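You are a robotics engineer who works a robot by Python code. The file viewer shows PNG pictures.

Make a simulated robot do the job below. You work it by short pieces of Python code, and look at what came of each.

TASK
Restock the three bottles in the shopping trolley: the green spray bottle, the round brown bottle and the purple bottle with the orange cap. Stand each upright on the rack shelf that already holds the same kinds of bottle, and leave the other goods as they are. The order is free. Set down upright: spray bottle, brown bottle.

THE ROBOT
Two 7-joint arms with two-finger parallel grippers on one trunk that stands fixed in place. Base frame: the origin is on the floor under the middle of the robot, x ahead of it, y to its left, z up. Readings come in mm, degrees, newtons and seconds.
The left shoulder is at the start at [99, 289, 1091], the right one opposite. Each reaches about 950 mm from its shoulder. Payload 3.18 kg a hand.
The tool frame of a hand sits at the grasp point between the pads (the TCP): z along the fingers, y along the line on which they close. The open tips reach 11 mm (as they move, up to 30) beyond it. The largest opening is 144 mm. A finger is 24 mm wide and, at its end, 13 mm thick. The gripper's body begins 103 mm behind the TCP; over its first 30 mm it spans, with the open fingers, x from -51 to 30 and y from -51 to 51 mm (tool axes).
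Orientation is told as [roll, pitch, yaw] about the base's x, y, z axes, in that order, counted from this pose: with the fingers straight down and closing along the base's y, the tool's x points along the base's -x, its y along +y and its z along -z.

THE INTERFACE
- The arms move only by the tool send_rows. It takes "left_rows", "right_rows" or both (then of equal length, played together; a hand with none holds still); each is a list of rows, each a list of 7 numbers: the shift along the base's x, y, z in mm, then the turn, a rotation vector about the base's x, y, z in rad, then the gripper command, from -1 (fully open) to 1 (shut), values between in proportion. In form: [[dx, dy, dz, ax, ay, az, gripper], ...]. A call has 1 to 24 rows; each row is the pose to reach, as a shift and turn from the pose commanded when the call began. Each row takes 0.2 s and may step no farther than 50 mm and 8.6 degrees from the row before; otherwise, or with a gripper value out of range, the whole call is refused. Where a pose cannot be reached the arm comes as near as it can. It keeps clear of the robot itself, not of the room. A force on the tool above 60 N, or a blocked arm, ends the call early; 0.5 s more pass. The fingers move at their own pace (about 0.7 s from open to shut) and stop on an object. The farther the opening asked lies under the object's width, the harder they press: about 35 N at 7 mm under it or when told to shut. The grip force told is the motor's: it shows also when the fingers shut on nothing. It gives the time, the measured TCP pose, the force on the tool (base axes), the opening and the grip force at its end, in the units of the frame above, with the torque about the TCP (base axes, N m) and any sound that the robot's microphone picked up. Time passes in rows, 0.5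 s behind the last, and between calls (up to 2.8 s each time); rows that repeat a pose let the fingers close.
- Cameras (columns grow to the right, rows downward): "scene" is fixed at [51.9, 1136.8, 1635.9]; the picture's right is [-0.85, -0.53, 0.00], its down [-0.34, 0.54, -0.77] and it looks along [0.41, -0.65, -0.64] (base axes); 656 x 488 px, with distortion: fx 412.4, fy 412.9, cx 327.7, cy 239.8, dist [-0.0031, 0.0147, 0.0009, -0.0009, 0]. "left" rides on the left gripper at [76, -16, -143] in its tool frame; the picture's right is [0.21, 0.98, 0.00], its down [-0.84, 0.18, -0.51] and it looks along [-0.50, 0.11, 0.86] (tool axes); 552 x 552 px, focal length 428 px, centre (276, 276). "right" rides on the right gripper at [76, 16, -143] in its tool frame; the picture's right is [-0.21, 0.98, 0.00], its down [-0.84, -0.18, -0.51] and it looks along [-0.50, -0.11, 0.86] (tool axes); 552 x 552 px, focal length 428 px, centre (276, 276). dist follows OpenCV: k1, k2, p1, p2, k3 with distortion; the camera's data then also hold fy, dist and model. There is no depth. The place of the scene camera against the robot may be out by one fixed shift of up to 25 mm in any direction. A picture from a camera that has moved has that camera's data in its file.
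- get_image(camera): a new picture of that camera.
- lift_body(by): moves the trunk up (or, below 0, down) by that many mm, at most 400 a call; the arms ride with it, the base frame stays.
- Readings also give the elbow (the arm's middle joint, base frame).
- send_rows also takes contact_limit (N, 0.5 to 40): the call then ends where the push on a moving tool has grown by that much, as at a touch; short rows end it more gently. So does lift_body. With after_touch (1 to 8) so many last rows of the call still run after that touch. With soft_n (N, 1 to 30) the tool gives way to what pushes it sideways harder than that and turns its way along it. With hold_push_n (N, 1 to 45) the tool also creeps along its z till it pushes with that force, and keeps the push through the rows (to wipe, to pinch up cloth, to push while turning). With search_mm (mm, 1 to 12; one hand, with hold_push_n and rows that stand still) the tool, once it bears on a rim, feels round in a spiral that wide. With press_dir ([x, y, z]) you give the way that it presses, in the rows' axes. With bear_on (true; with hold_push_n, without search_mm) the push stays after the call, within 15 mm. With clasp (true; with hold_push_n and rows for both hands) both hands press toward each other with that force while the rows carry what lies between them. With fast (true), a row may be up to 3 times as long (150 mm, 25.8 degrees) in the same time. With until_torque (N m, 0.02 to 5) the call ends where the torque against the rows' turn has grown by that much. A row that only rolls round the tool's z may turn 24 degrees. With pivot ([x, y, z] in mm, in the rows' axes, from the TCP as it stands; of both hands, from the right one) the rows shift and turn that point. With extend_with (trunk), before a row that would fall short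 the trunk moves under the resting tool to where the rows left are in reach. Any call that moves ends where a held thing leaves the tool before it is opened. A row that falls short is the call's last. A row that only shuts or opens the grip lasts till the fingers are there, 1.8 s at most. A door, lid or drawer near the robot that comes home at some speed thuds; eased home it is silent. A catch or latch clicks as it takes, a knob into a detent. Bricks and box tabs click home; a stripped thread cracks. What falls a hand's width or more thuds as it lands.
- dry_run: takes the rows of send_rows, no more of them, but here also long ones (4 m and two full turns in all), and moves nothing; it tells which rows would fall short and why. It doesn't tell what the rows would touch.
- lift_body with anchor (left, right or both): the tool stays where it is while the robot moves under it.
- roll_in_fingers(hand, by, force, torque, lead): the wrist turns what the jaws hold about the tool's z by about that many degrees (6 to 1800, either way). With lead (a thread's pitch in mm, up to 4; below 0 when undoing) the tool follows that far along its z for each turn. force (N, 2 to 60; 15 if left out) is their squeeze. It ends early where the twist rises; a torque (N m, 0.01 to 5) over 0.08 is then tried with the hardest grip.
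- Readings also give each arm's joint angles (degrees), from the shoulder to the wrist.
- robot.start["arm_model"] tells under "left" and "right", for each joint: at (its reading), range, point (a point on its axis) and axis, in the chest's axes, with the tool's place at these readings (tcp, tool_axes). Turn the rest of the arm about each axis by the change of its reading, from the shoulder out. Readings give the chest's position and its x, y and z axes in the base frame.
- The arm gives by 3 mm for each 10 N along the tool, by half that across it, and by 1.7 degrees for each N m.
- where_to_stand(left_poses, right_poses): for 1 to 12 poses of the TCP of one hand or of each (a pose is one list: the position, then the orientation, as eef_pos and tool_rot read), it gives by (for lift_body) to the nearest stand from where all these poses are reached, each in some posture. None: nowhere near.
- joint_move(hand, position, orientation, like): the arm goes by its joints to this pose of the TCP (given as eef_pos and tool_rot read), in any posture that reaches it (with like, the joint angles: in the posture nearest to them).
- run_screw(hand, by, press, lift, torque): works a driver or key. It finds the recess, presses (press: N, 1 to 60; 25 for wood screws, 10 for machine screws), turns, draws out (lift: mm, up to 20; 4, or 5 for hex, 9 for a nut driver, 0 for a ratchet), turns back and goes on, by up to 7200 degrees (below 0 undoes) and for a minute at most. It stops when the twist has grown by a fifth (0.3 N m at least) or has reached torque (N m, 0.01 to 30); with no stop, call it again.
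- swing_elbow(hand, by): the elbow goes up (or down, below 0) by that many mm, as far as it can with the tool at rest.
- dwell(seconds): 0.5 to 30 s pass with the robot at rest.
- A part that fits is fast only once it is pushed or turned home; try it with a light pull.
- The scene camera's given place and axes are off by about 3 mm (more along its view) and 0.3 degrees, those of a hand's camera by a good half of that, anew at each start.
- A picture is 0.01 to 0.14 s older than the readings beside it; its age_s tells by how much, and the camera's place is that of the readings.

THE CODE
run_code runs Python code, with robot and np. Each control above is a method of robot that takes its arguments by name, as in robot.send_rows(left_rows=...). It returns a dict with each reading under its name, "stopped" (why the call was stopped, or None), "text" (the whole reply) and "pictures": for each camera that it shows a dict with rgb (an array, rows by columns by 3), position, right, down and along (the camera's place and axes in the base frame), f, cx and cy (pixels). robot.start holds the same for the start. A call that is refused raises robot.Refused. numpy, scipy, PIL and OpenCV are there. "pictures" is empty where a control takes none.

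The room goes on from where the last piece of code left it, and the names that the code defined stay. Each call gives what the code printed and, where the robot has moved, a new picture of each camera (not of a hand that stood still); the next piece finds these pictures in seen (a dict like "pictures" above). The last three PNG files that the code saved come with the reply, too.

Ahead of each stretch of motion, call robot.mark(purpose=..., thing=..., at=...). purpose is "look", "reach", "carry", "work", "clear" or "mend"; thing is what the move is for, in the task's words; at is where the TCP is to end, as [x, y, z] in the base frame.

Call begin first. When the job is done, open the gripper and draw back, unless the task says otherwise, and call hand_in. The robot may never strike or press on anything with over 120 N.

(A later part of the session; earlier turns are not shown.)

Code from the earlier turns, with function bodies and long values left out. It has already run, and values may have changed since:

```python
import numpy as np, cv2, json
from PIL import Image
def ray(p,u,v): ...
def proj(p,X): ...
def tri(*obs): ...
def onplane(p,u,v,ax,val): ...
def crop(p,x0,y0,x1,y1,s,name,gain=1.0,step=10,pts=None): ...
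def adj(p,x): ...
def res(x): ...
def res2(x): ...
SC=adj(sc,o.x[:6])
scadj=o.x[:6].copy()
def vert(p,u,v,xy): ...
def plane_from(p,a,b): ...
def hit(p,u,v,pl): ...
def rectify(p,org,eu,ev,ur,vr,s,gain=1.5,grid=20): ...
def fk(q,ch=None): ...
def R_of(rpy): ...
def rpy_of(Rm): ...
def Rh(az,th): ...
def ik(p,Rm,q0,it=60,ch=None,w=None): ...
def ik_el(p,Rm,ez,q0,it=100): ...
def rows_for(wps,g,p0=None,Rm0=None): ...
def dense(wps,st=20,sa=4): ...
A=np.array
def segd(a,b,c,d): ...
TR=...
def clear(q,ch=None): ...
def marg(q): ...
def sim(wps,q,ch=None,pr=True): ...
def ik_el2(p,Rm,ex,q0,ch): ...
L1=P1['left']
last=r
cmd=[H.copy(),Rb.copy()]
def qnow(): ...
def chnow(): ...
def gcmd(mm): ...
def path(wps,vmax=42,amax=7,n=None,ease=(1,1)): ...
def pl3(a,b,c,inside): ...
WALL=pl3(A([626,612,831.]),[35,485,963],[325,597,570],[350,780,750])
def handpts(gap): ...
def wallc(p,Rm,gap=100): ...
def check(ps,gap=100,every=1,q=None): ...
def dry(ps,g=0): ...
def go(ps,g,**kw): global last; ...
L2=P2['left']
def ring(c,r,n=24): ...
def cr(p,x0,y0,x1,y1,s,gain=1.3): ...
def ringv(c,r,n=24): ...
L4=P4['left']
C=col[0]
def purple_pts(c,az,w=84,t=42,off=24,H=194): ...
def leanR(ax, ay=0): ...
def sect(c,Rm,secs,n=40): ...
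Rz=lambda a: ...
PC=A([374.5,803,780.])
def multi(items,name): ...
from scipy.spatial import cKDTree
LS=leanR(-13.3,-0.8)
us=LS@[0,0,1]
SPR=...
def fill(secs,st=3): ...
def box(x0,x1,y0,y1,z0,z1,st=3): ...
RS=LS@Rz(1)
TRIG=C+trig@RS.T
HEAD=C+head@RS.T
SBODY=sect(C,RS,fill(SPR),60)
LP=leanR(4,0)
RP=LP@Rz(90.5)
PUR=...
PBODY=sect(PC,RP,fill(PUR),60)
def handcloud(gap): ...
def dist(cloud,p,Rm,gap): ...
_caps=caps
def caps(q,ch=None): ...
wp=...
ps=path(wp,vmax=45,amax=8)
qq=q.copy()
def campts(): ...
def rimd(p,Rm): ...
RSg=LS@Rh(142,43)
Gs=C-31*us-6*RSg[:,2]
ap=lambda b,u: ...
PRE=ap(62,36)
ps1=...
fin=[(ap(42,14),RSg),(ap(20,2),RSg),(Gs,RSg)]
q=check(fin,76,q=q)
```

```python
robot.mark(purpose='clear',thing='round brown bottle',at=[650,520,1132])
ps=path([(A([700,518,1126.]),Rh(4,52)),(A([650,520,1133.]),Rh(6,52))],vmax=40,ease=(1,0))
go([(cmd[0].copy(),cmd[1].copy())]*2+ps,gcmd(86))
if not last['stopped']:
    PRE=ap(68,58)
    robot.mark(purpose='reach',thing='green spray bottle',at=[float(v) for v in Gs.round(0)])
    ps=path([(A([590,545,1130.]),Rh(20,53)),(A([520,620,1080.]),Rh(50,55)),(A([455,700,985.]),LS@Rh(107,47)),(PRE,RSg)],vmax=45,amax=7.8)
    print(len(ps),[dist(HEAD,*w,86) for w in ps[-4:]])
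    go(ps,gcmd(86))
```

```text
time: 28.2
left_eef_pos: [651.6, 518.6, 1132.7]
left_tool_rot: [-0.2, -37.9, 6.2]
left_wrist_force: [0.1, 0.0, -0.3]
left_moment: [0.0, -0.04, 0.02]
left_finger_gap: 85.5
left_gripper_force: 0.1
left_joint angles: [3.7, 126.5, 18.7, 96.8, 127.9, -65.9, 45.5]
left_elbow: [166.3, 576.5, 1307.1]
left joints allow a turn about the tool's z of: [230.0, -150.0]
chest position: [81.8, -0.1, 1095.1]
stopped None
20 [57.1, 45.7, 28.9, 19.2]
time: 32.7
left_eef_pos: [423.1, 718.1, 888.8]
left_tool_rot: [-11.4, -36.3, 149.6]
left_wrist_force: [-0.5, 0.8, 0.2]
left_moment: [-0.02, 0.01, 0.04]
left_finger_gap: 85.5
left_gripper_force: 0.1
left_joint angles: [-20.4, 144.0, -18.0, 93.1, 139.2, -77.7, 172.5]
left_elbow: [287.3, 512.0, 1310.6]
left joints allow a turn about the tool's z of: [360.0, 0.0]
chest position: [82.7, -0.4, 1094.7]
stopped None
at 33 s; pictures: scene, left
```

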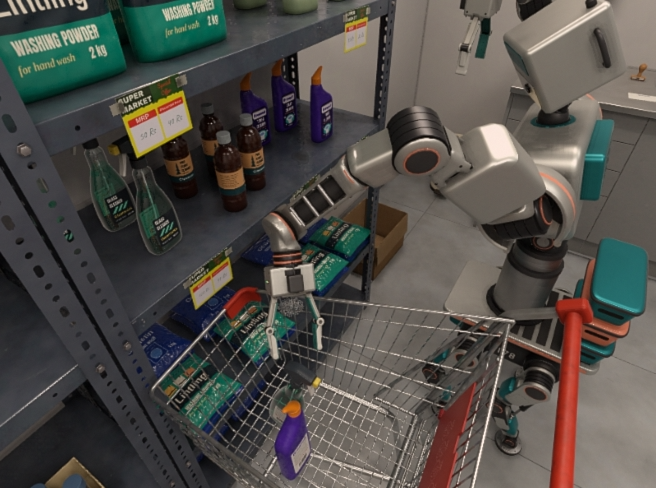

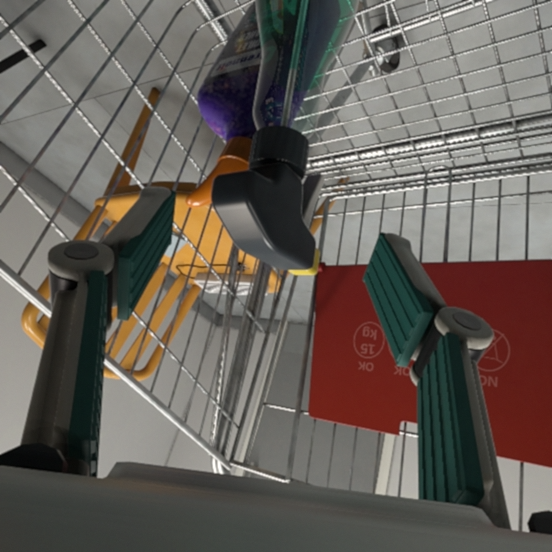

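```python
P9=dict(seen);L9=P9['left']
print(tri((L1,283.5,194.5),(L2,267.3,360),(L4,325,131),(L9,279,153)),proj(L9,C))
multi([(L9,(180,0,380,300),4,np.vstack([sect(C,RS,SPR),sect(PC,RP,PUR),TRIG[::3]]))],'a.png')
```

```text
(array([400.1, 755. , 803.3]), [2.0, 0.6, 1.9, 3.1]) [[288.71 151.67]]
at 33 s; pictures: a.png
```

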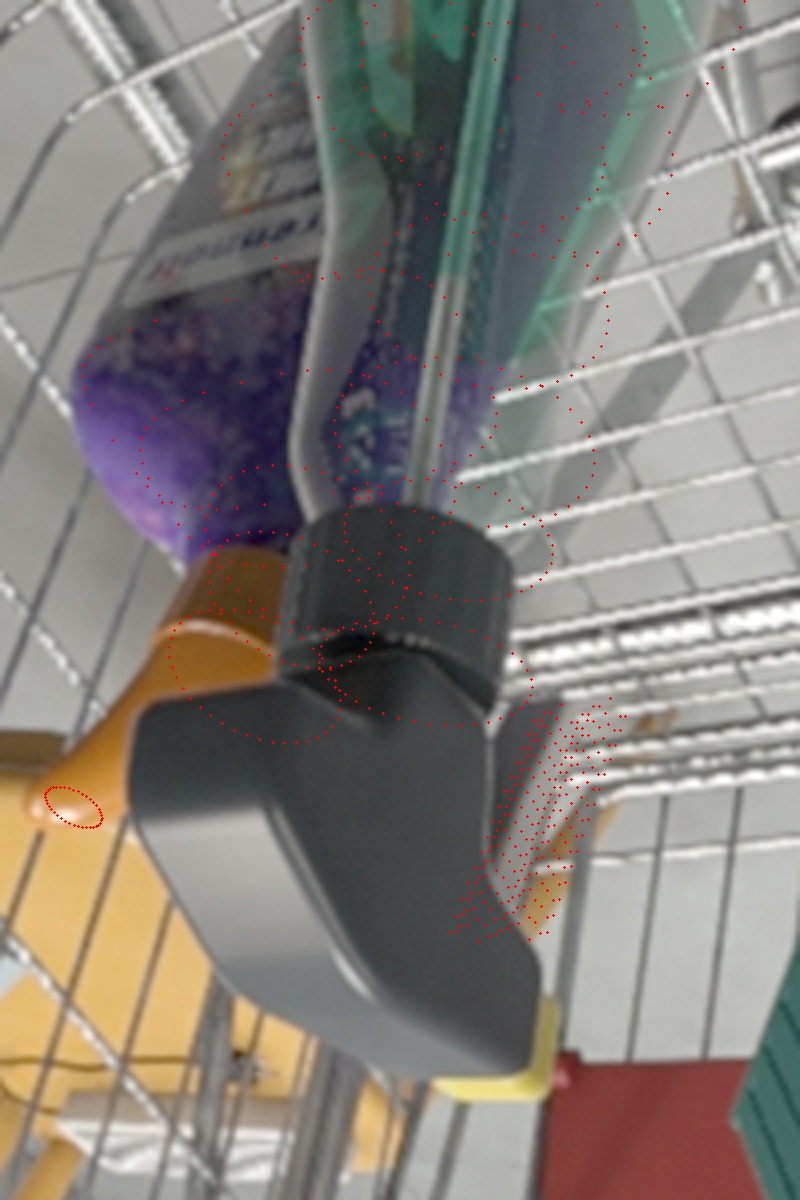

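```python
sh=-3.8*RSg[:,1];print(sh)
C=C+sh;Gs=Gs+sh;TRIG+=sh;HEAD+=sh;SBODY+=sh
ps=path([(ap(60,30),RSg),(ap(42,12),RSg),(ap(20,1),RSg),(Gs,RSg)],vmax=24)
for w in ps: print(w[0].round(0),rimd(*w),[dist(c,*w,86) for c in(TRIG,HEAD,SBODY,PBODY)])
print([dist(c,Gs,RSg,36) for c in(TRIG,HEAD,PBODY)])
d=robot.dry_run(left_rows=rows_for(ps,0,*cmd))['text'];print(d)
if d.startswith('every'):
    go(ps+[ps[-1]]*2,[gcmd(86)]*(len(ps)-2)+[gcmd(70)]*3+[1])
```

```text
[2.27 2.99 0.58]
[424. 720. 881.] 77 [53.9, 13.0, 55.6, 94.5]
[427. 723. 864.] 63 [45.4, 10.9, 46.1, 83.2]
[427. 728. 842.] 47 [39.4, 12.5, 33.8, 66.8]
[424. 735. 820.] 35 [33.7, 17.8, 29.0, 50.4]
[419. 742. 799.] 26 [27.0, 23.0, 24.7, 37.3]
[414. 749. 785.] 35 [27.2, 23.5, 24.7, 31.3]
[410. 753. 779.] 38 [27.0, 22.1, 24.0, 28.2]
[24.3, 10.6, 16.5]
every row is in reach
time: 35.6
left_eef_pos: [411.0, 752.8, 779.8]
left_tool_rot: [-11.1, -36.6, 149.6]
left_wrist_force: [0.0, -1.1, -0.2]
left_mean force: [-0.09, -0.28, 0.02]
left_moment: [-0.04, 0.01, 0.0]
left_finger_gap: 37.4
left_gripper_force: 34.6
left_joint angles: [-35.8, 137.5, -14.7, 86.5, 131.2, -67.5, 172.8]
left_elbow: [325.4, 536.1, 1238.4]
left joints allow a turn about the tool's z of: [360.0, -10.0]
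chest position: [83.2, -0.4, 1094.6]
stopped None
at 36 s; pictures: scene, left
```

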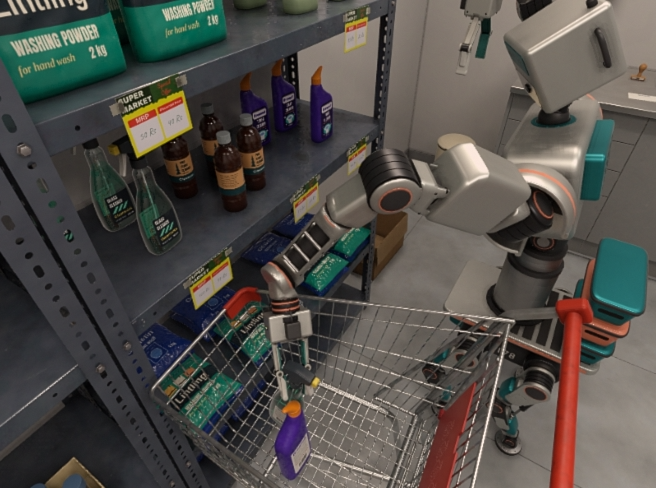

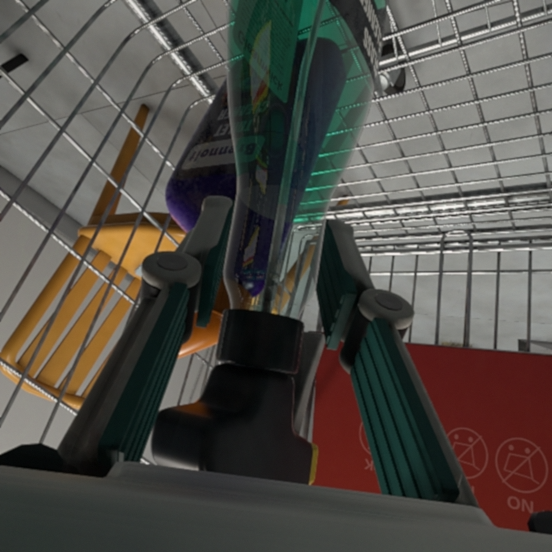

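```python
P10=dict(seen)
robot.mark(purpose='carry',thing='green spray bottle',at=[712,618,1198])
go([(Gs+A([0,-0.1,1])*h,RSg) for h in (2,6,12,20,25)],1)
```

```text
time: 37.1
left_eef_pos: [411.0, 751.9, 803.2]
left_tool_rot: [-11.0, -36.6, 149.7]
left_wrist_force: [0.0, -1.1, -5.6]
left_moment: [-0.06, 0.1, 0.0]
left_finger_gap: 37.4
left_gripper_force: 35.0
left_joint angles: [-31.6, 138.4, -16.5, 88.3, 132.5, -69.4, 172.3]
left_elbow: [314.1, 538.4, 1254.1]
left joints allow a turn about the tool's z of: [360.0, -10.0]
chest position: [81.1, 1.0, 1092.3]
stopped None
at 37 s; pictures: scene, left
```

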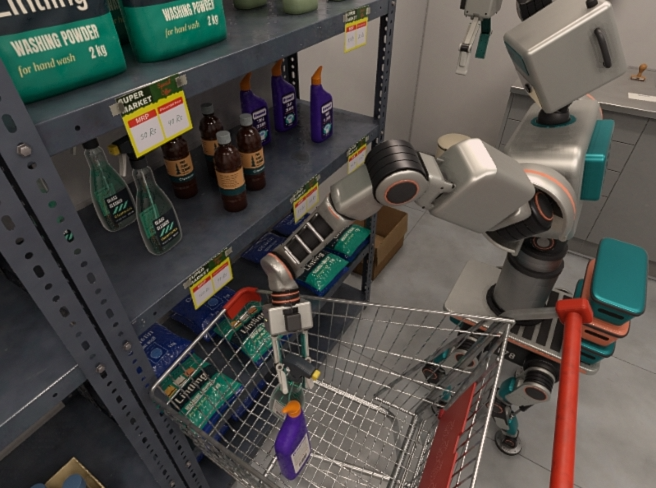

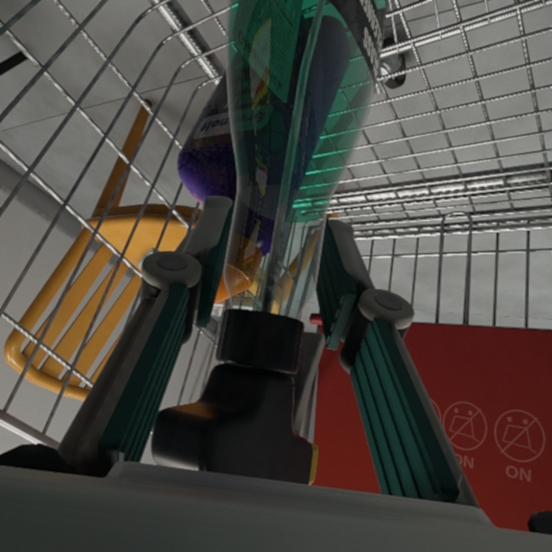

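```python
P11=dict(seen)
Sloc=(np.vstack([SBODY[::7],HEAD[::9],TRIG[::5]])-Gs)@RSg
def held(loc,p,Rm,others=()):
    X=p+loc@Rm.T;out=[]
    for k,(a,b,rr) in TR.items():
        u=b-a;s=np.clip(((X-a)@u)/(u@u),0,1)[:,None];out.append((round(float(np.linalg.norm(X-a-s*u,axis=1).min()-rr)),k))
    return min(out),[round(float(cKDTree(c).query(X)[0].min())) for c in others]
wp=[(A([423,737,895.]),LS@Rh(138,43)),(A([445,715,1000.]),leanR(-8)@Rh(118,43)),(A([480,680,1100.]),leanR(-3)@Rh(82,43)),(A([530,640,1180.]),Rh(42,43)),(A([592,612,1212.]),Rh(12,43))]
ps=path(wp,vmax=36,amax=7.5);print(len(ps));q=check(ps,37,2)
for w in ps[::2]: print(w[0].round(0),held(Sloc,*w,[PBODY]),rimd(*w))
check([(A([660,616,1208.]),Rh(10,43)),(A([710,618,1205.]),Rh(10,43))],37,q=q)
d=robot.dry_run(left_rows=rows_for(ps,1,*cmd))['text'];print(d)
if d.startswith('every') and min(held(Sloc,*w)[0][0] for w in ps)>15: go(ps,1)
```

```text
22
[412. 749. 816.] [-29. 139. -17.  89. 133. -70. 172.] el [ 307.  535. 1262.] 0.000 (34, 'cam', 'nearrim') (74, 274)
[420. 740. 877.] [-21. 143. -19.  92. 135. -75. 170.] el [ 288.  519. 1301.] 0.000 (72, 'cam', 'nearrim') (150, 299)
[433. 727. 948.] [-12. 147. -19.  97. 134. -80. 165.] el [ 260.  499. 1341.] 0.000 (78, 'cam', 'shelf') None
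[ 448.  712. 1009.] [ -3. 147. -15. 102. 128. -86. 158.] el [ 220.  495. 1365.] 0.000 (104, 'cam', 'shelf') None
[ 461.  698. 1054.] [  5. 147. -13. 107. 121. -86. 149.] el [ 180.  496. 1378.] 0.000 (137, 'f1', 'shelf') None
[ 476.  684. 1090.] [ 13. 144. -10. 112. 115. -86. 137.] el [ 137.  509. 1377.] 0.000 (135, 'f1', 'shelf') None
[ 492.  669. 1124.] [ 21. 139.  -8. 113. 112. -85. 122.] el [  98.  531. 1361.] 0.000 (136, 'upper', 'handle') None
[ 509.  655. 1155.] [ 28. 133.  -5. 113. 111. -84. 105.] el [  73.  557. 1335.] 0.000 (124, 'upper', 'handle') None
[ 530.  640. 1180.] [ 31. 127.  -1. 110. 113. -83.  87.] el [  66.  582. 1303.] 0.000 (111, 'upper', 'handle') None
[ 557.  626. 1198.] [ 31. 120.   6. 104. 116. -82.  69.] el [  78.  603. 1273.] 0.000 (104, 'upper', 'handle') None
[ 586.  614. 1210.] [ 25. 116.  13.  98. 121. -80.  51.] el [  99.  614. 1256.] 0.000 (105, 'upper', 'handle') None
[ 592.  612. 1212.] [ 23. 115.  15.  96. 123. -79.  48.] el [ 104.  615. 1254.] 0.000 (105, 'f2', 'tag') None
[412. 749. 816.] ((134, 'nearmid'), [24]) 41
[420. 740. 877.] ((117, 'nearmid'), [37]) 77
[433. 727. 948.] ((102, 'nearmid'), [56]) 128
[ 448.  712. 1009.] ((96, 'nearrim'), [83]) 174
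[ 461.  698. 1054.] ((81, 'nearrim'), [119]) 208
[ 476.  684. 1090.] ((77, 'nearrim'), [158]) 236
[ 492.  669. 1124.] ((88, 'nearrim'), [197]) 263
[ 509.  655. 1155.] ((110, 'nearrim'), [235]) 288
[ 530.  640. 1180.] ((97, 'shelf'), [272]) 310
[ 557.  626. 1198.] ((68, 'shelf'), [310]) 329
[ 586.  614. 1210.] ((37, 'shelf'), [343]) 345
[ 660.  616. 1208.] [  6. 121.  23.  84. 125. -70.  38.] el [ 157.  595. 1279.] 0.000 (56, 'fit', 'upper') None
[ 710.  618. 1205.] [ -6. 126.  28.  74. 129. -66.  33.] el [ 203.  575. 1291.] 0.000 (23, 'fit', 'upper') None
every row is in reach
time: 41.9
left_eef_pos: [593.0, 611.5, 1213.1]
left_tool_rot: [-0.1, -47.4, 12.2]
left_wrist_force: [0.3, -0.8, -5.6]
left_moment: [-0.02, 0.04, 0.0]
left_finger_gap: 37.4
left_gripper_force: 34.7
left_joint angles: [18.5, 109.9, 24.6, 96.3, 119.2, -85.8, 51.3]
left_elbow: [116.8, 626.8, 1228.4]
left joints allow a turn about the tool's z of: [230.0, -160.0]
chest position: [81.8, 0.1, 1095.4]
stopped None
at 42 s; pictures: scene, left
```

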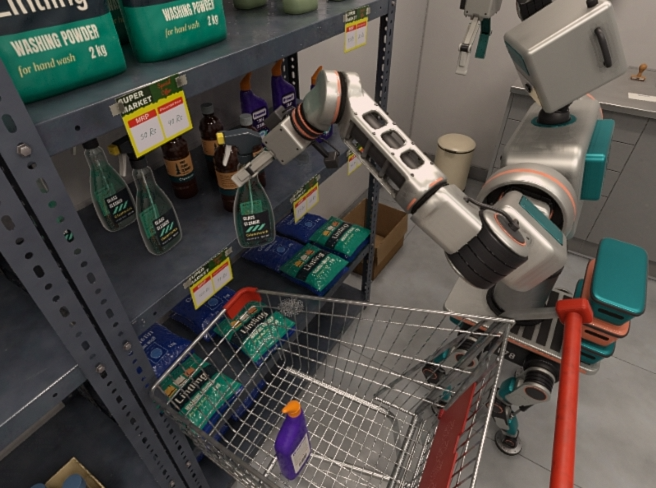

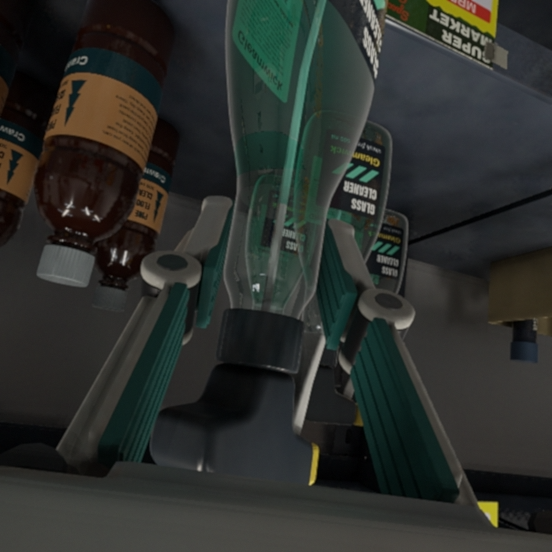

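```python
P12=dict(seen);L12=P12['left'];S12=adj(P12['scene'],scadj)
T12=A(last['left_eef_pos']);R12=R_of(last['left_tool_rot'])
Cl=(C-Gs)@RSg;C12=T12+R12@Cl;RS12=R12@RSg.T@RS;print(C12,RS12)
X=sect(C12,RS12,SPR,50)
multi([(S12,(205,115,295,260),6,X),(L12,(170,0,420,500),2,X)],'a.png')
Image.fromarray(np.hstack([cr(p['left'],200,0,400,380,2,1.6) for p in (P10,P11,P12)])).save('b.png')
```

```text
[ 597.1   612.41 1240.04] [[-0.63  0.78 -0.01]
 [-0.78 -0.63 -0.  ]
 [-0.    0.01  1.  ]]
at 42 s; pictures: a.png, b.png
```

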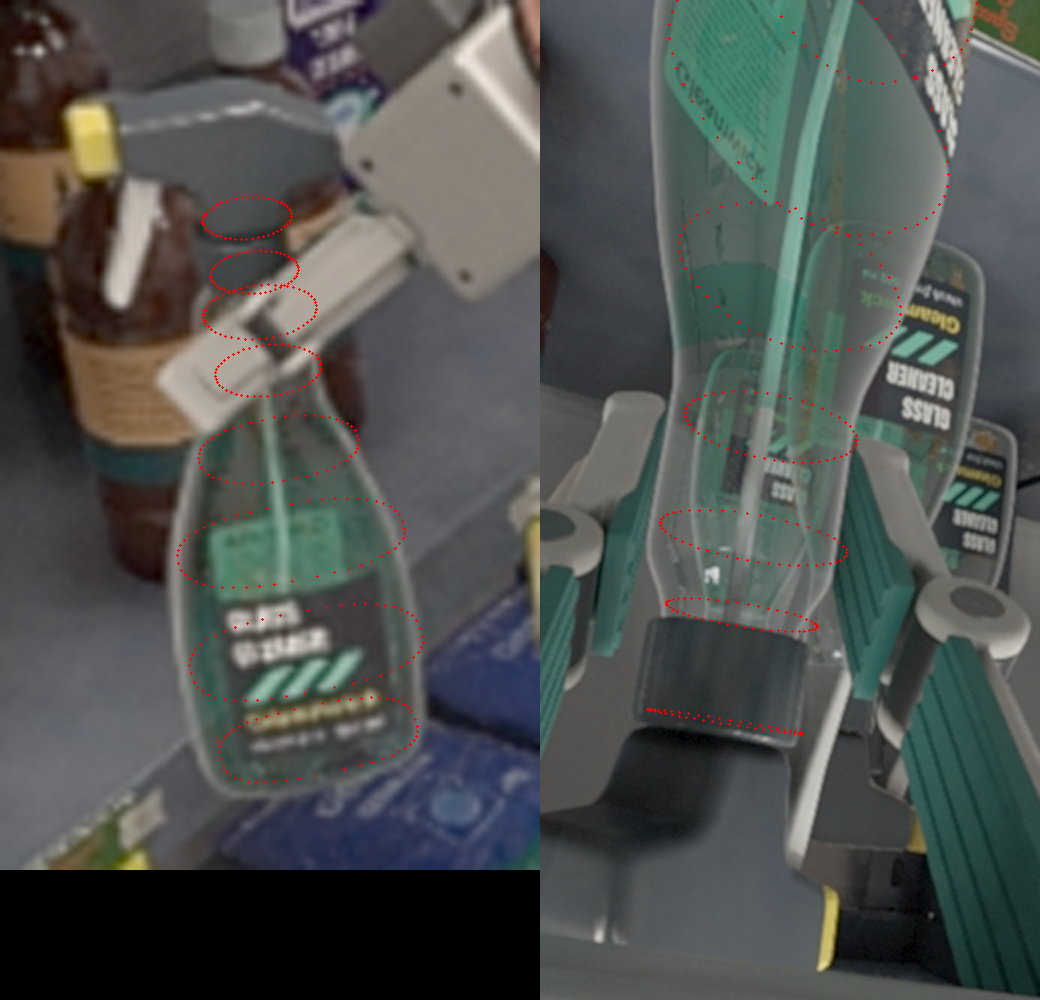

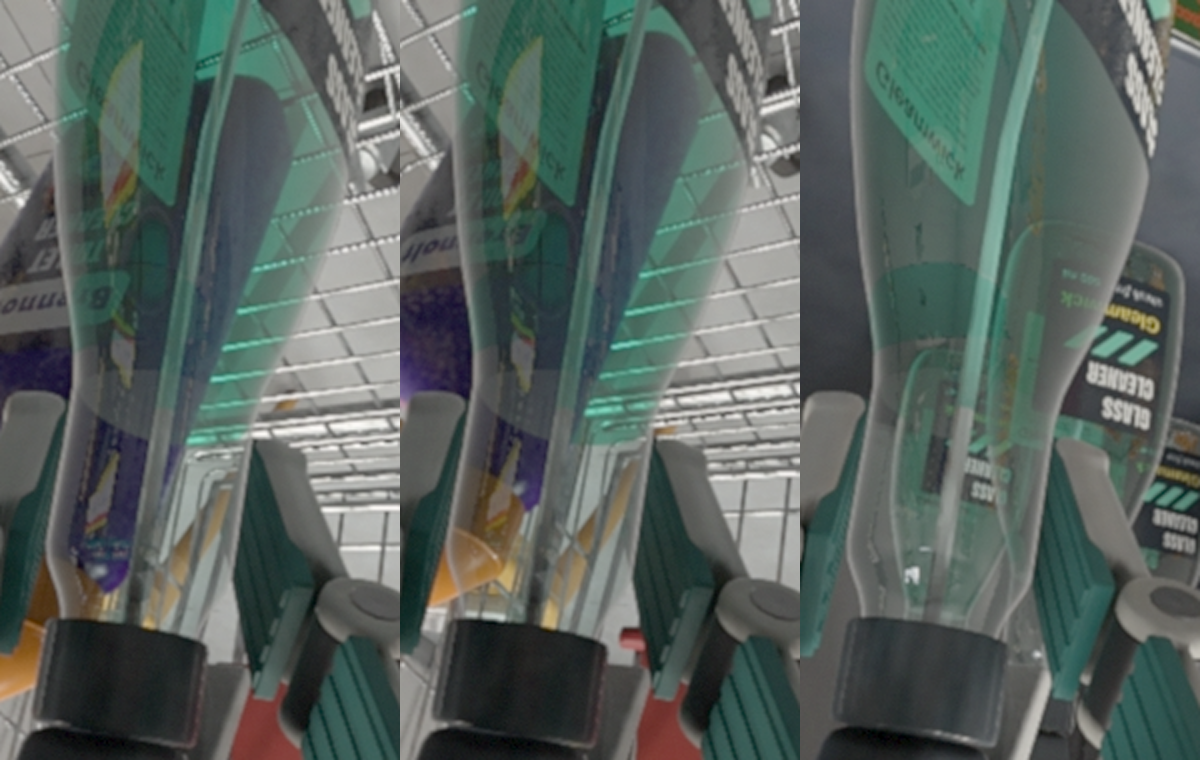

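```python
PS=A([712,617,1207.]);RSp=Rh(10,43)
ps=path([(A([660,614,1211.]),Rh(11,43)),(PS,RSp)],vmax=28);check(ps,37)
print([held(Sloc,*w)[0] for w in ps])
go(ps,1)
if not last['stopped']:
    go([(PS-[0,0,1.5*i],RSp) for i in range(1,16)],1,contact_limit=3.5)
```

```text
[ 600.  612. 1212.] [ 17. 111.  25.  95. 120. -85.  50.] el [ 122.  624. 1233.] 0.000 (99, 'f2', 'tag') None
[ 617.  613. 1212.] [ 13. 113.  26.  92. 120. -81.  48.] el [ 133.  618. 1245.] 0.000 (88, 'f2', 'tag') None
[ 641.  613. 1211.] [  7. 116.  28.  88. 121. -78.  45.] el [ 149.  610. 1258.] 0.000 (70, 'fit', 'upper') None
[ 664.  614. 1211.] [  2. 118.  30.  84. 122. -74.  42.] el [ 167.  601. 1268.] 0.000 (51, 'fit', 'upper') None
[ 687.  615. 1209.] [ -3. 121.  32.  80. 123. -72.  39.] el [ 186.  592. 1275.] 0.000 (35, 'fit', 'upper') None
[ 704.  616. 1208.] [ -7. 123.  33.  76. 125. -70.  36.] el [ 201.  585. 1279.] 0.000 (25, 'fit', 'upper') None
[ 712.  617. 1207.] [ -9. 124.  34.  74. 125. -69.  35.] el [ 208.  582. 1280.] 0.000 (20, 'fit', 'upper') None
[(25, 'shelf'), (15, 'shelf'), (14, 'shelf'), (15, 'shelf'), (13, 'shelf'), (24, 'shelf'), (31, 'shelf')]
time: 44.6
left_eef_pos: [713.2, 617.6, 1208.8]
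left_tool_rot: [-0.2, -46.7, 10.3]
left_wrist_force: [-0.5, 1.4, -5.0]
left_moment: [-0.01, 0.03, -0.03]
left_finger_gap: 37.4
left_gripper_force: 34.9
left_joint angles: [-9.0, 124.6, 33.6, 73.0, 126.7, -69.0, 34.4]
left_elbow: [207.9, 577.5, 1284.9]
left joints allow a turn about the tool's z of: [210.0, -160.0]
chest position: [82.1, 0.2, 1095.3]
stopped None
time: 46.7
left_eef_pos: [712.3, 616.4, 1201.4]
left_tool_rot: [-0.1, -47.0, 10.1]
left_wrist_force: [1.9, 0.3, -1.2]
left_moment: [0.04, 0.03, 0.02]
left_finger_gap: 37.4
left_gripper_force: 34.7
left_joint angles: [-8.4, 123.7, 32.9, 74.8, 125.2, -67.9, 35.2]
left_elbow: [204.5, 579.3, 1279.0]
left joints allow a turn about the tool's z of: [210.0, -160.0]
chest position: [81.8, -0.1, 1095.3]
stopped in row 8 (left hand): the force on the tool changed by as much as was asked; the commanded pose now lies on the row's line, as far along as the tool got
stopped stopped in row 8 (left hand): the force on the tool changed by as much as was asked; the commanded pose now lies on the row's line, as far along as the tool got
at 47 s; pictures: scene, left
```

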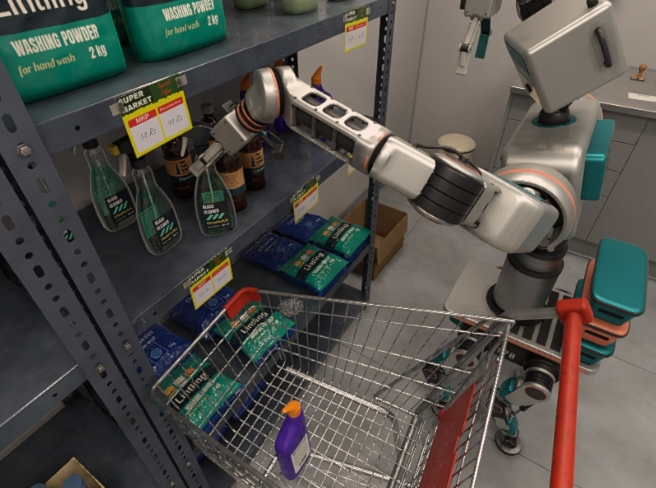

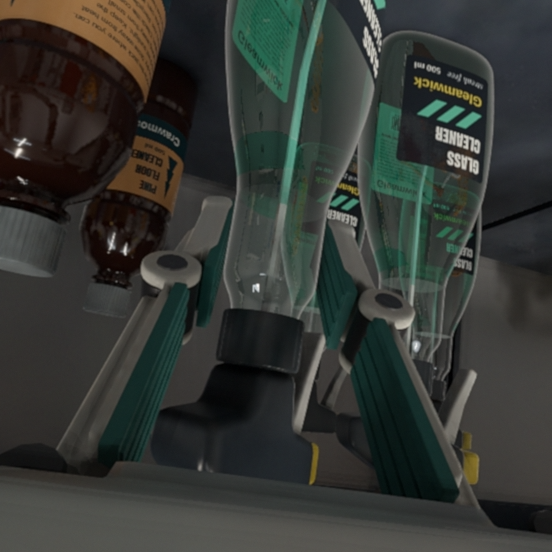

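```python
PC=A([375.3,804,780.]);PBODY=sect(PC,RP,fill(PUR),60)
RPg=LP@Rh(90.5,48);Gp=PC+RP@A([16,0,-80]);print(Gp,rpy_of(RPg),dist(PBODY,Gp,RPg,80))
upp=LP@[0,0,1]
app=lambda b,u:Gp-b*RPg[:,2]+upp*u
PREP=app(40,105);print(PREP)
SPLACED=cmd[0]+Sloc@cmd[1].T
ret=path([(cmd[0]+[-30,-5,8],RSp),(cmd[0]+[-80,-12,12],Rh(13,43))],vmax=32,ease=(1,0))
print([dist(SPLACED,*w,78) for w in [tuple(cmd)]+ret])
q=check(ret,78,10)
keep=[cmd[0].copy(),cmd[1].copy()];cmd[:]=[ret[-1][0],ret[-1][1]]
ps=path([(A([560,630,1160.]),Rh(28,46)),(A([470,710,1030.]),Rh(62,50)),(PREP,RPg)],vmax=44,amax=7.8);cmd[:]=keep
print(len(ps));q=check(ps,80,2,q=q);print([(rimd(*w),dist(PBODY,*w,80)) for w in ps[-4:]])
fin=[(app(25,50),RPg),(app(10,15),RPg),(Gp,RPg)]
q=check(fin,80,q=q);print([(rimd(*w),dist(PBODY,*w,80)) for w in fin])
print(robot.dry_run(left_rows=rows_for(ret+ps+fin,0,*cmd))['text'])
Ploc=(PBODY[::7]-Gp)@RPg
wp=[(Gp+[8,-5,100],RPg),(A([420,760,920.]),leanR(2)@Rh(80,48)),(A([470,640,1060.]),Rh(50,48)),(A([530,440,1140.]),Rh(15,48)),(A([600,260,1150.]),Rh(-10,48)),(A([680,212,1146.]),Rh(-15,48)),(A([756,194,1140.]),Rh(-15,48))]
sim(wp,q,chnow());print([held(Ploc,*w)[0] for w in dense(wp,60,30)])
```

```text
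[369.58 820.   700.2 ] [  5.38 -41.91  86.9 ] 17.4
[379.21 793.24 834.59]
[20.1, 20.7, 20.9, 30.0, 47.2]
[ 704.  615. 1204.] [ -6. 123.  32.  77. 125. -69.  36.] el [ 199.  585. 1280.] 0.000 (28, 'fit', 'upper') None
[ 632.  604. 1213.] [ 10. 117.  26.  91. 120. -78.  49.] el [ 141.  607. 1264.] 0.000 (76, 'fit', 'upper') None
14
[ 619.  608. 1205.] [ 13. 116.  23.  94. 119. -80.  53.] el [ 133.  611. 1259.] 0.000 (89, 'fit', 'upper') None
[ 563.  629. 1163.] [ 27. 111.  11. 105. 113. -91.  72.] el [ 100.  627. 1229.] 0.000 (99, 'upper', 'handle') None
[ 518.  661. 1109.] [ 39. 110.  -5. 112. 108. -97.  91.] el [  77.  632. 1213.] 0.000 (86, 'upper', 'handle') None
[ 482.  699. 1050.] [ 43. 113. -19. 115. 103. -97. 106.] el [  64.  628. 1220.] 0.000 (84, 'upper', 'handle') None
[446. 732. 986.] [ 42. 114. -30. 117.  97. -95. 119.] el [  63.  627. 1222.] 0.000 (84, 'upper', 'handle') None
[412. 763. 915.] [ 38. 112. -38. 115.  91. -94. 131.] el [  75.  632. 1210.] 0.000 (72, 'cam', 'nearrim') (217, 291)
[384. 788. 848.] [ 34. 108. -44. 111.  85. -93. 140.] el [  92.  641. 1184.] 0.000 (34, 'cam', 'nearrim') (49, 244)
[379. 793. 835.] [ 33. 107. -45. 110.  84. -93. 141.] el [  95.  643. 1177.] 0.000 (34, 'cam', 'nearrim') (42, 235)
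[(77, 88.1), (47, 54.3), (37, 35.2), (39, 30.3)]
[375. 803. 769.] [ 30. 101. -49. 106.  75. -88. 143.] el [ 108.  650. 1141.] 0.000 (39, 'disc', 'nearrim') (35, 211)
[371. 813. 723.] [ 28.  96. -51. 102.  70. -84. 143.] el [ 116.  653. 1111.] 0.000 (24, 'disc', 'nearrim') (39, 195)
[370. 820. 700.] [ 28.  94. -52.  99.  67. -82. 143.] el [ 120.  653. 1096.] 0.000 (27, 'disc', 'nearrim') (42, 187)
[(45, 20.6), (49, 18.0), (52, 17.4)]
every row is in reach
[378. 815. 800.] q [ 32. 104. -47. 106.  79. -88. 139.] el [ 102.  647. 1158.] err 0.000 (28, 'disc', 'nearrim') (30, 7)
[420. 760. 920.] q [ 37. 112. -37. 116.  90. -94. 131.] el [  78.  633. 1209.] err 0.000 (37, 'cam', 'nearrim') (28, 4)
[ 470.  640. 1060.] q [ 47. 117. -20. 125. 104. -93. 106.] el [  42.  618. 1237.] err 0.000 (82, 'cam', 'nearrim') (19, 4)
[ 530.  440. 1140.] q [ 23. 120.  21. 126. 120. -84.  86.] el [ 101.  599. 1284.] err 0.000 (83, 'upper', 'handle') (16, 4)
[ 600.  260. 1150.] q [ -3. 135.  43. 118. 122. -64.  69.] el [ 200.  532. 1344.] err 0.000 (120, 'upper', 'handle') (12, 2)
[ 680.  212. 1146.] q [-16. 144.  49. 104. 122. -58.  59.] el [ 272.  486. 1346.] err 0.000 (74, 'fit', 'upper') (3, 2)
[ 756.  194. 1140.] q [-35. 146.  67.  88. 117. -69.  58.] el [ 350.  468. 1289.] err 0.000 (13, 'disc', 'upper') (1, 2)
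[(143, 'far'), (155, 'nearmid'), (141, 'nearmid'), (119, 'nearrim'), (90, 'nearrim'), (71, 'nearrim'), (78, 'nearrim'), (88, 'nearrim'), (105, 'shelf'), (89, 'shelf'), (75, 'shelf'), (58, 'shelf'), (43, 'shelf'), (30, 'shelf'), (24, 'shelf'), (26, 'shelf'), (20, 'shelf'), (37, 'shelf'), (72, 'shelf')]
at 47 s; pictures: scene
```

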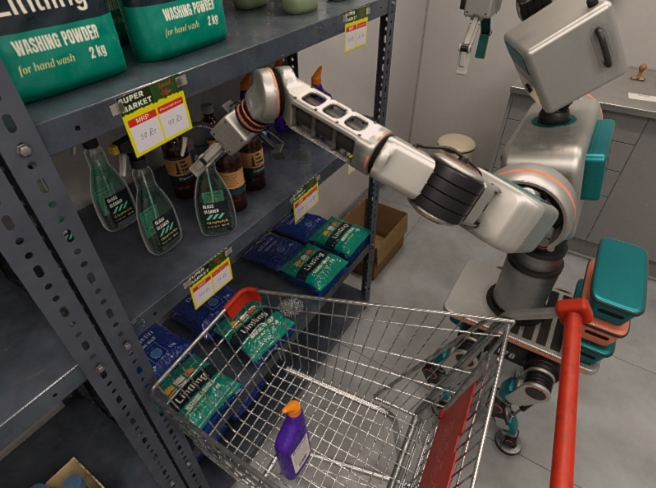

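```python
robot.mark(purpose='clear',thing='green spray bottle',at=[float(v) for v in ret[-1][0].round(0)])
go([(cmd[0].copy(),cmd[1].copy())]*2+ret,gcmd(80))
if not last['stopped']:
    robot.mark(purpose='reach',thing='purple bottle with the orange cap',at=[float(v) for v in Gp.round(0)])
    ps=path([(A([560,630,1160.]),Rh(28,46)),(A([470,710,1030.]),Rh(62,50)),(PREP,RPg)],vmax=42,amax=7.6)
    go(ps,gcmd(80))
```

```text
time: 49.8
left_eef_pos: [633.8, 606.0, 1213.0]
left_tool_rot: [-0.3, -47.2, 13.4]
left_wrist_force: [-0.3, -0.6, 0.6]
left_moment: [0.01, 0.0, -0.01]
left_finger_gap: 80.3
left_gripper_force: 0.2
left_joint angles: [10.0, 117.1, 25.2, 90.9, 120.3, -77.1, 48.9]
left_elbow: [138.9, 606.7, 1267.8]
left joints allow a turn about the tool's z of: [230.0, -150.0]
chest position: [82.0, -0.3, 1095.3]
stopped None
time: 53.2
left_eef_pos: [380.5, 794.2, 834.1]
left_tool_rot: [5.5, -42.0, 86.9]
left_wrist_force: [-0.6, -0.1, 0.4]
left_moment: [0.02, 0.01, -0.03]
left_finger_gap: 80.3
left_gripper_force: 0.0
left_joint angles: [31.1, 106.9, -43.4, 110.0, 83.6, -92.7, 141.3]
left_elbow: [94.6, 645.5, 1176.4]
left joints allow a turn about the tool's z of: [310.0, -30.0]
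chest position: [81.7, -0.1, 1095.6]
stopped None
at 53 s; pictures: scene, left
```

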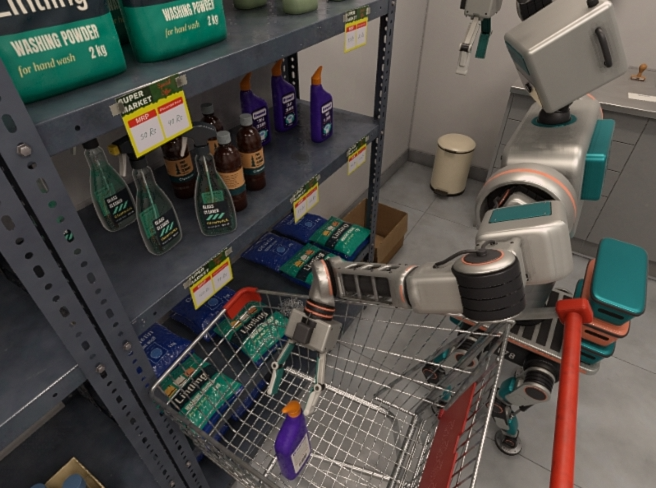

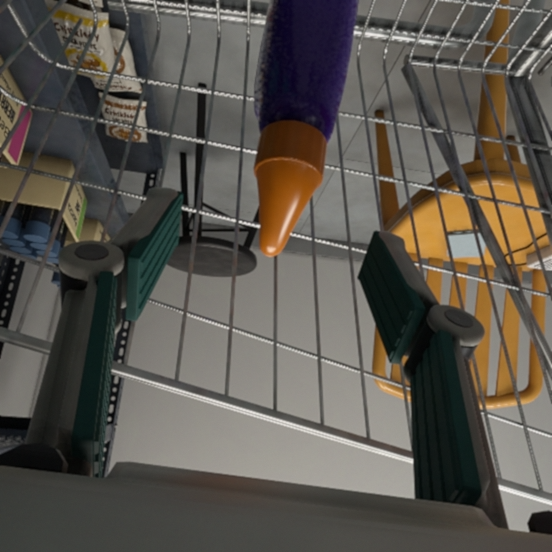

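```python
P13=dict(seen);L13=P13['left'];S13=adj(P13['scene'],scadj)
X=sect(PC,RP,PUR,40)
multi([(L13,(220,0,400,280),3,X),(S13,(260,390,330,488),8,X)],'a.png')
print(tri((L1,383,246),(L2,378,403),(L13,270,251),(L9,192,202)),tri((L1,365,186),(L2,357.5,342),(L13,290,159)),proj(L13,PC))
```

```text
(array([377.8, 832.1, 815.5]), [1.7, 0.5, 0.6, 0.9]) (array([375.3, 802.6, 782.1]), [1.5, 0.5, 1.4]) [[290.39 153.27]]
at 53 s; pictures: a.png
```

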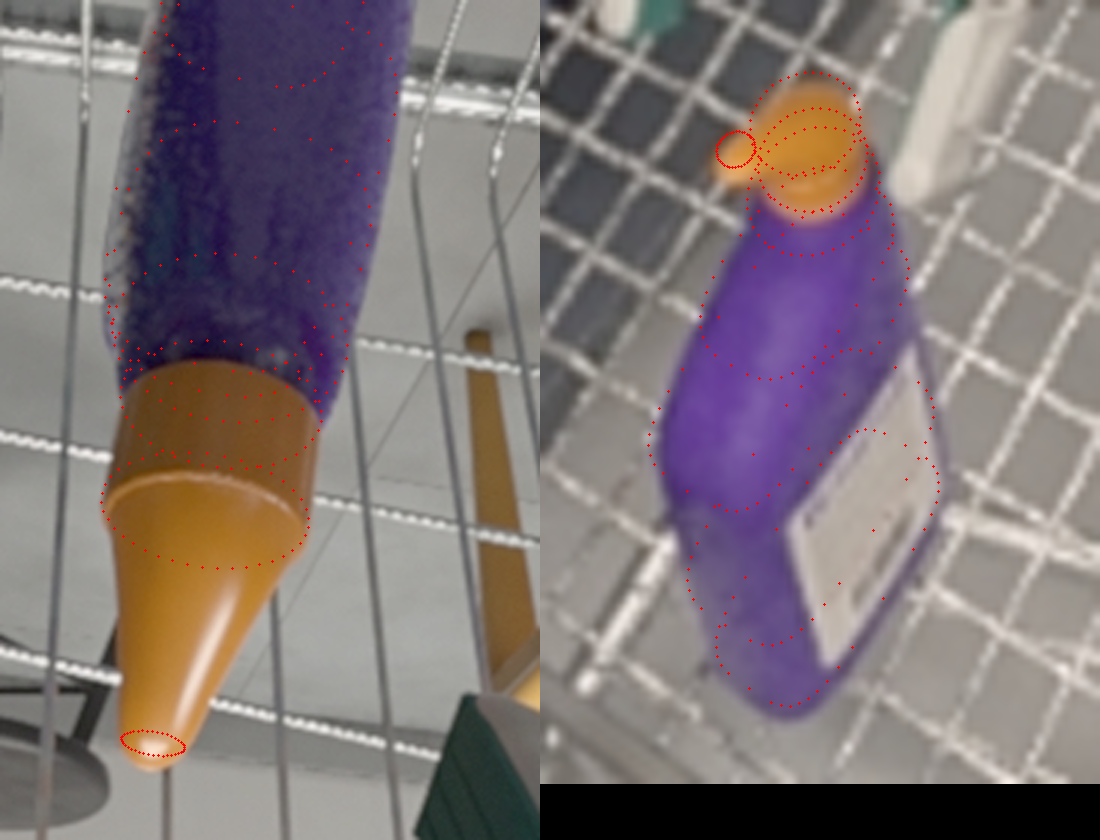

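```python
Gp=PC+RP@A([18,0,-84])-[0.5,0,0]
ps=path([(app(25,50),RPg),(app(10,15),RPg),(Gp,RPg)],vmax=28)
print([(rimd(*w),dist(PBODY,*w,80)) for w in ps]);check(ps,80,3)
go(ps+[ps[-1]]*2,[gcmd(80)]*(len(ps)+1)+[1])
```

```text
[(45, 26.3), (45, 24.7), (46, 20.9), (48, 18.7), (50, 17.5), (52, 17.5), (54, 14.1)]
[378. 795. 825.] [ 31. 106. -44. 110.  82. -92. 142.] el [  99.  644. 1175.] 0.000 (35, 'cam', 'nearrim') (34, 232)
[373. 808. 752.] [ 28. 100. -49. 105.  73. -86. 143.] el [ 112.  651. 1132.] 0.000 (32, 'disc', 'nearrim') (37, 205)
[369. 822. 696.] [ 26.  94. -51.  98.  67. -82. 143.] el [ 121.  653. 1094.] 0.000 (29, 'disc', 'nearrim') (44, 185)
time: 57.0
left_eef_pos: [370.5, 822.7, 694.6]
left_tool_rot: [5.8, -42.1, 86.5]
left_wrist_force: [-0.9, 0.2, 0.8]
left_mean force: [-0.02, 0.09, 0.0]
left_moment: [0.06, 0.18, 0.01]
left_finger_gap: 45.4
left_gripper_force: 34.7
left_joint angles: [25.2, 93.1, -49.7, 97.5, 66.8, -82.3, 142.1]
left_elbow: [119.9, 651.0, 1090.5]
left joints allow a turn about the tool's z of: [310.0, -30.0]
chest position: [81.5, -0.2, 1095.6]
stopped None
at 57 s; pictures: scene, left
```

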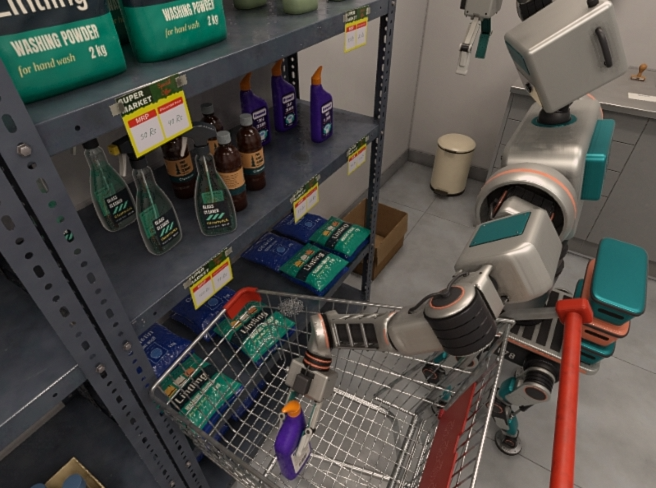

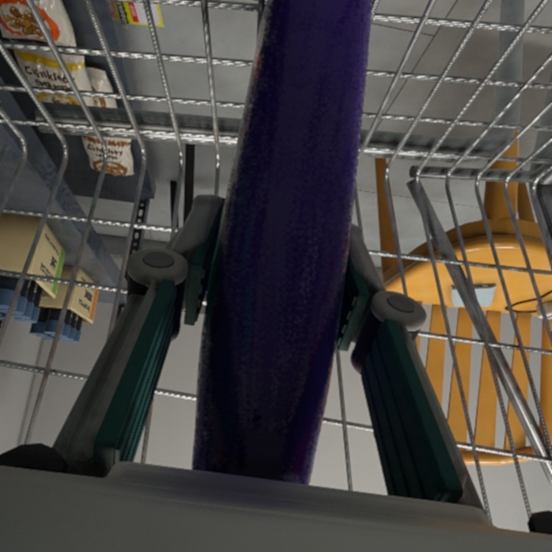

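```python
P14=dict(seen)
robot.mark(purpose='carry',thing='purple bottle with the orange cap',at=[748,194,1124])
go([(Gp+upp*h,RPg) for h in (2,6,12,20,25)],1)
```

```text
time: 58.3
left_eef_pos: [370.6, 821.8, 718.8]
left_tool_rot: [5.5, -41.8, 86.8]
left_wrist_force: [-0.8, -0.6, -4.6]
left_moment: [-0.04, -0.02, 0.03]
left_finger_gap: 45.4
left_gripper_force: 34.6
left_joint angles: [25.8, 96.2, -49.1, 99.7, 69.3, -82.5, 141.6]
left_elbow: [120.7, 654.8, 1111.2]
left joints allow a turn about the tool's z of: [310.0, -30.0]
chest position: [81.7, 0.2, 1095.6]
stopped None
at 58 s; pictures: scene, left
```

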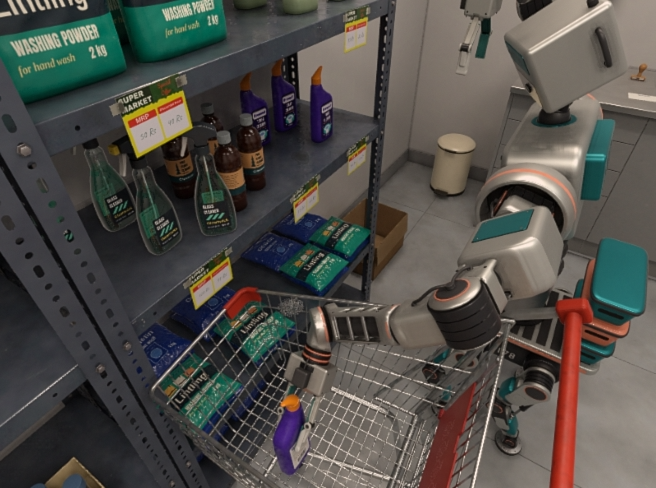

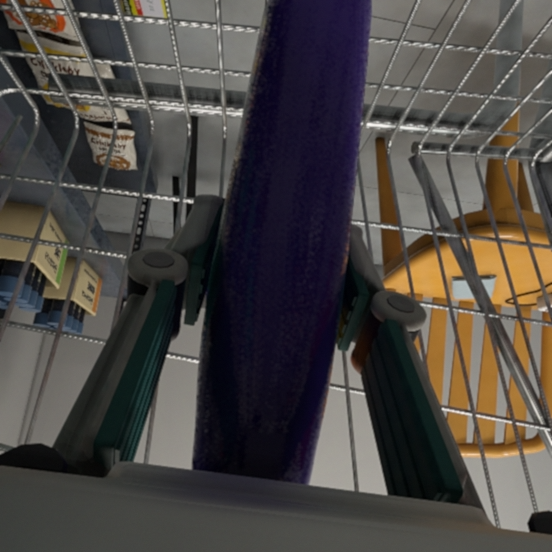

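```python
Ploc=(PBODY[::7]-Gp)@RPg
wp=[(Gp+[10,-5,105],RPg),(A([415,765,915.]),leanR(2)@Rh(80,48)),(A([465,640,1055.]),Rh(50,48)),(A([520,440,1132.]),Rh(15,48)),(A([585,250,1145.]),Rh(-13,48))]
ps=path(wp,vmax=44,amax=7.5);print(len(ps));q=check(ps,45,2)
hc=[held(Ploc,*w)[0] for w in ps];print(hc,[rimd(*w) for w in ps[:9]])
nxt=[(A([670,212,1142.]),Rh(-15,48)),(A([748,192,1136.]),Rh(-15,48))]
check(nxt,45,q=q)
print(robot.dry_run(left_rows=rows_for(ps[::2]+[ps[-1]]+nxt,1,*cmd))['text'])
d=robot.dry_run(left_rows=rows_for(ps,1,*cmd))['text'];print(d)
if d.startswith('every') and min(hc)[0]>20: go(ps,1)
```

```text
21
[371. 822. 737.] [ 26.  98. -49. 101.  71. -83. 141.] el [ 115.  652. 1124.] 0.000 (37, 'disc', 'nearrim') (49, 216)
[380. 816. 810.] [ 29. 105. -45. 106.  80. -88. 139.] el [ 103.  646. 1167.] 0.000 (55, 'cam', 'nearrim') (52, 247)
[405. 782. 887.] [ 33. 112. -40. 113.  86. -90. 134.] el [  86.  634. 1208.] 0.000 (53, 'cam', 'nearrim') (206, 293)
[429. 737. 957.] [ 38. 117. -34. 119.  92. -90. 125.] el [  64.  621. 1237.] 0.000 (89, 'upper', 'handle') None
[ 451.  681. 1023.] [ 44. 120. -28. 125.  98. -89. 113.] el [  40.  611. 1251.] 0.000 (87, 'upper', 'handle') None
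[ 472.  616. 1069.] [ 46. 119. -18. 127. 106. -89. 102.] el [  36.  611. 1251.] 0.000 (86, 'upper', 'handle') None
[ 493.  539. 1106.] [ 40. 118.  -3. 129. 114. -89.  94.] el [  53.  610. 1259.] 0.000 (94, 'upper', 'handle') None
[ 515.  457. 1129.] [ 29. 120.  13. 129. 119. -83.  87.] el [  80.  599. 1282.] 0.000 (109, 'upper', 'handle') None
[ 540.  377. 1139.] [ 17. 125.  26. 128. 121. -74.  79.] el [ 116.  580. 1310.] 0.000 (127, 'upper', 'handle') None
[ 568.  295. 1144.] [  6. 131.  36. 124. 122. -65.  71.] el [ 161.  552. 1337.] 0.000 (132, 'f2', 'shelf') None
[ 585.  250. 1145.] [ -0. 135.  41. 121. 122. -61.  66.] el [ 190.  533. 1348.] 0.000 (123, 'f2', 'shelf') None
[(160, 'far'), (152, 'far'), (135, 'far'), (137, 'far'), (156, 'far'), (141, 'nearmid'), (125, 'nearrim'), (99, 'nearrim'), (79, 'nearrim'), (75, 'nearrim'), (84, 'nearrim'), (100, 'nearrim'), (113, 'shelf'), (102, 'shelf'), (91, 'shelf'), (79, 'shelf'), (67, 'shelf'), (55, 'shelf'), (43, 'shelf'), (35, 'shelf'), (31, 'shelf')] [59, 62, 62, 50, 55, 79, 105, 133, 161]
[ 670.  212. 1142.] [-13. 144.  46. 106. 122. -56.  59.] el [ 261.  485. 1354.] 0.000 (83, 'fit', 'upper') None
[ 748.  192. 1136.] [-32. 147.  62.  90. 118. -65.  58.] el [ 340.  465. 1304.] 0.000 (22, 'disc', 'upper') None
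every row is in reach
every row is in reach
time: 62.9
left_eef_pos: [586.3, 252.1, 1142.9]
left_tool_rot: [-0.2, -41.8, -12.8]
left_wrist_force: [-0.2, 0.3, -5.3]
left_moment: [0.01, 0.03, 0.02]
left_finger_gap: 45.4
left_gripper_force: 34.7
left_joint angles: [-1.1, 134.2, 42.2, 120.6, 122.1, -61.6, 66.5]
left_elbow: [190.8, 534.0, 1343.7]
left joints allow a turn about the tool's z of: [250.0, -120.0]
chest position: [82.3, 0.0, 1095.2]
stopped None
at 63 s; pictures: scene, left
```

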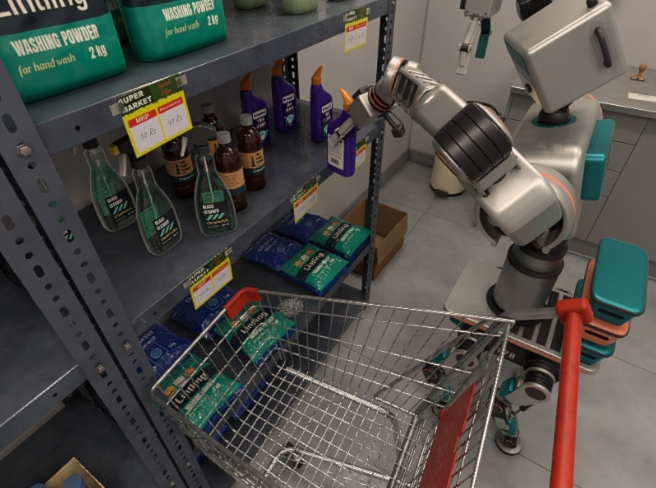

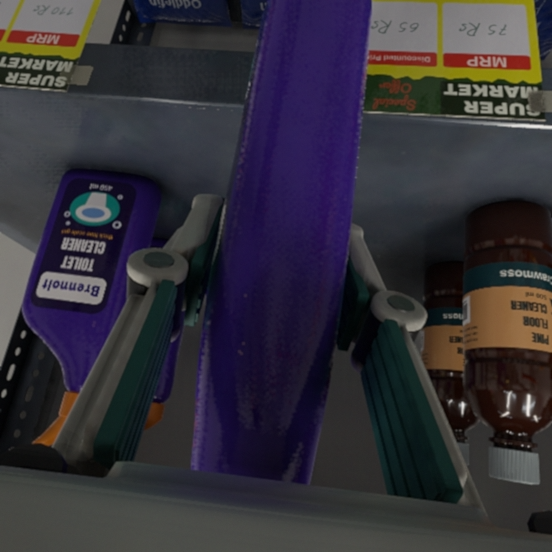

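```python
P15=dict(seen);L15=P15['left'];S15=adj(P15['scene'],scadj)
T15=A(last['left_eef_pos']);R15=R_of(last['left_tool_rot'])
PC15=T15+R15@((PC-Gp)@RPg);RP15=R15@RPg.T@RP;print(PC15,RP15)
X=sect(PC15,RP15,PUR,40)
multi([(S15,(310,75,385,190),8,X),(L15,(170,0,400,500),2,X)],'a.png')
print('tag',[onplane(SC,u,v,0,654) for u,v in[(344.5,54),(367,42),(345,23),(368,14)]])
print('purple3',onplane(L15,65,170,2,1011),onplane(L15,158,180,2,1011),'brownC',onplane(L15,508,200,2,1011))
crop(P15['scene'],320,0,400,70,8,'b.png',1.2)
```

```text
[ 568.98  255.79 1227.  ] [[ 0.97  0.22  0.  ]
 [-0.22  0.97  0.  ]
 [-0.   -0.    1.  ]]
tag [array([ 654. ,  133.6, 1308.9]), array([ 654. ,    5.3, 1311.2]), array([ 654. ,  134.4, 1384.6]), array([ 654. ,    8.3, 1384. ])]
purple3 [ 765.3   20.8 1011. ] [ 767.6  110.3 1011. ] brownC [ 747.   406.4 1011. ]
at 63 s; pictures: a.png, b.png
```

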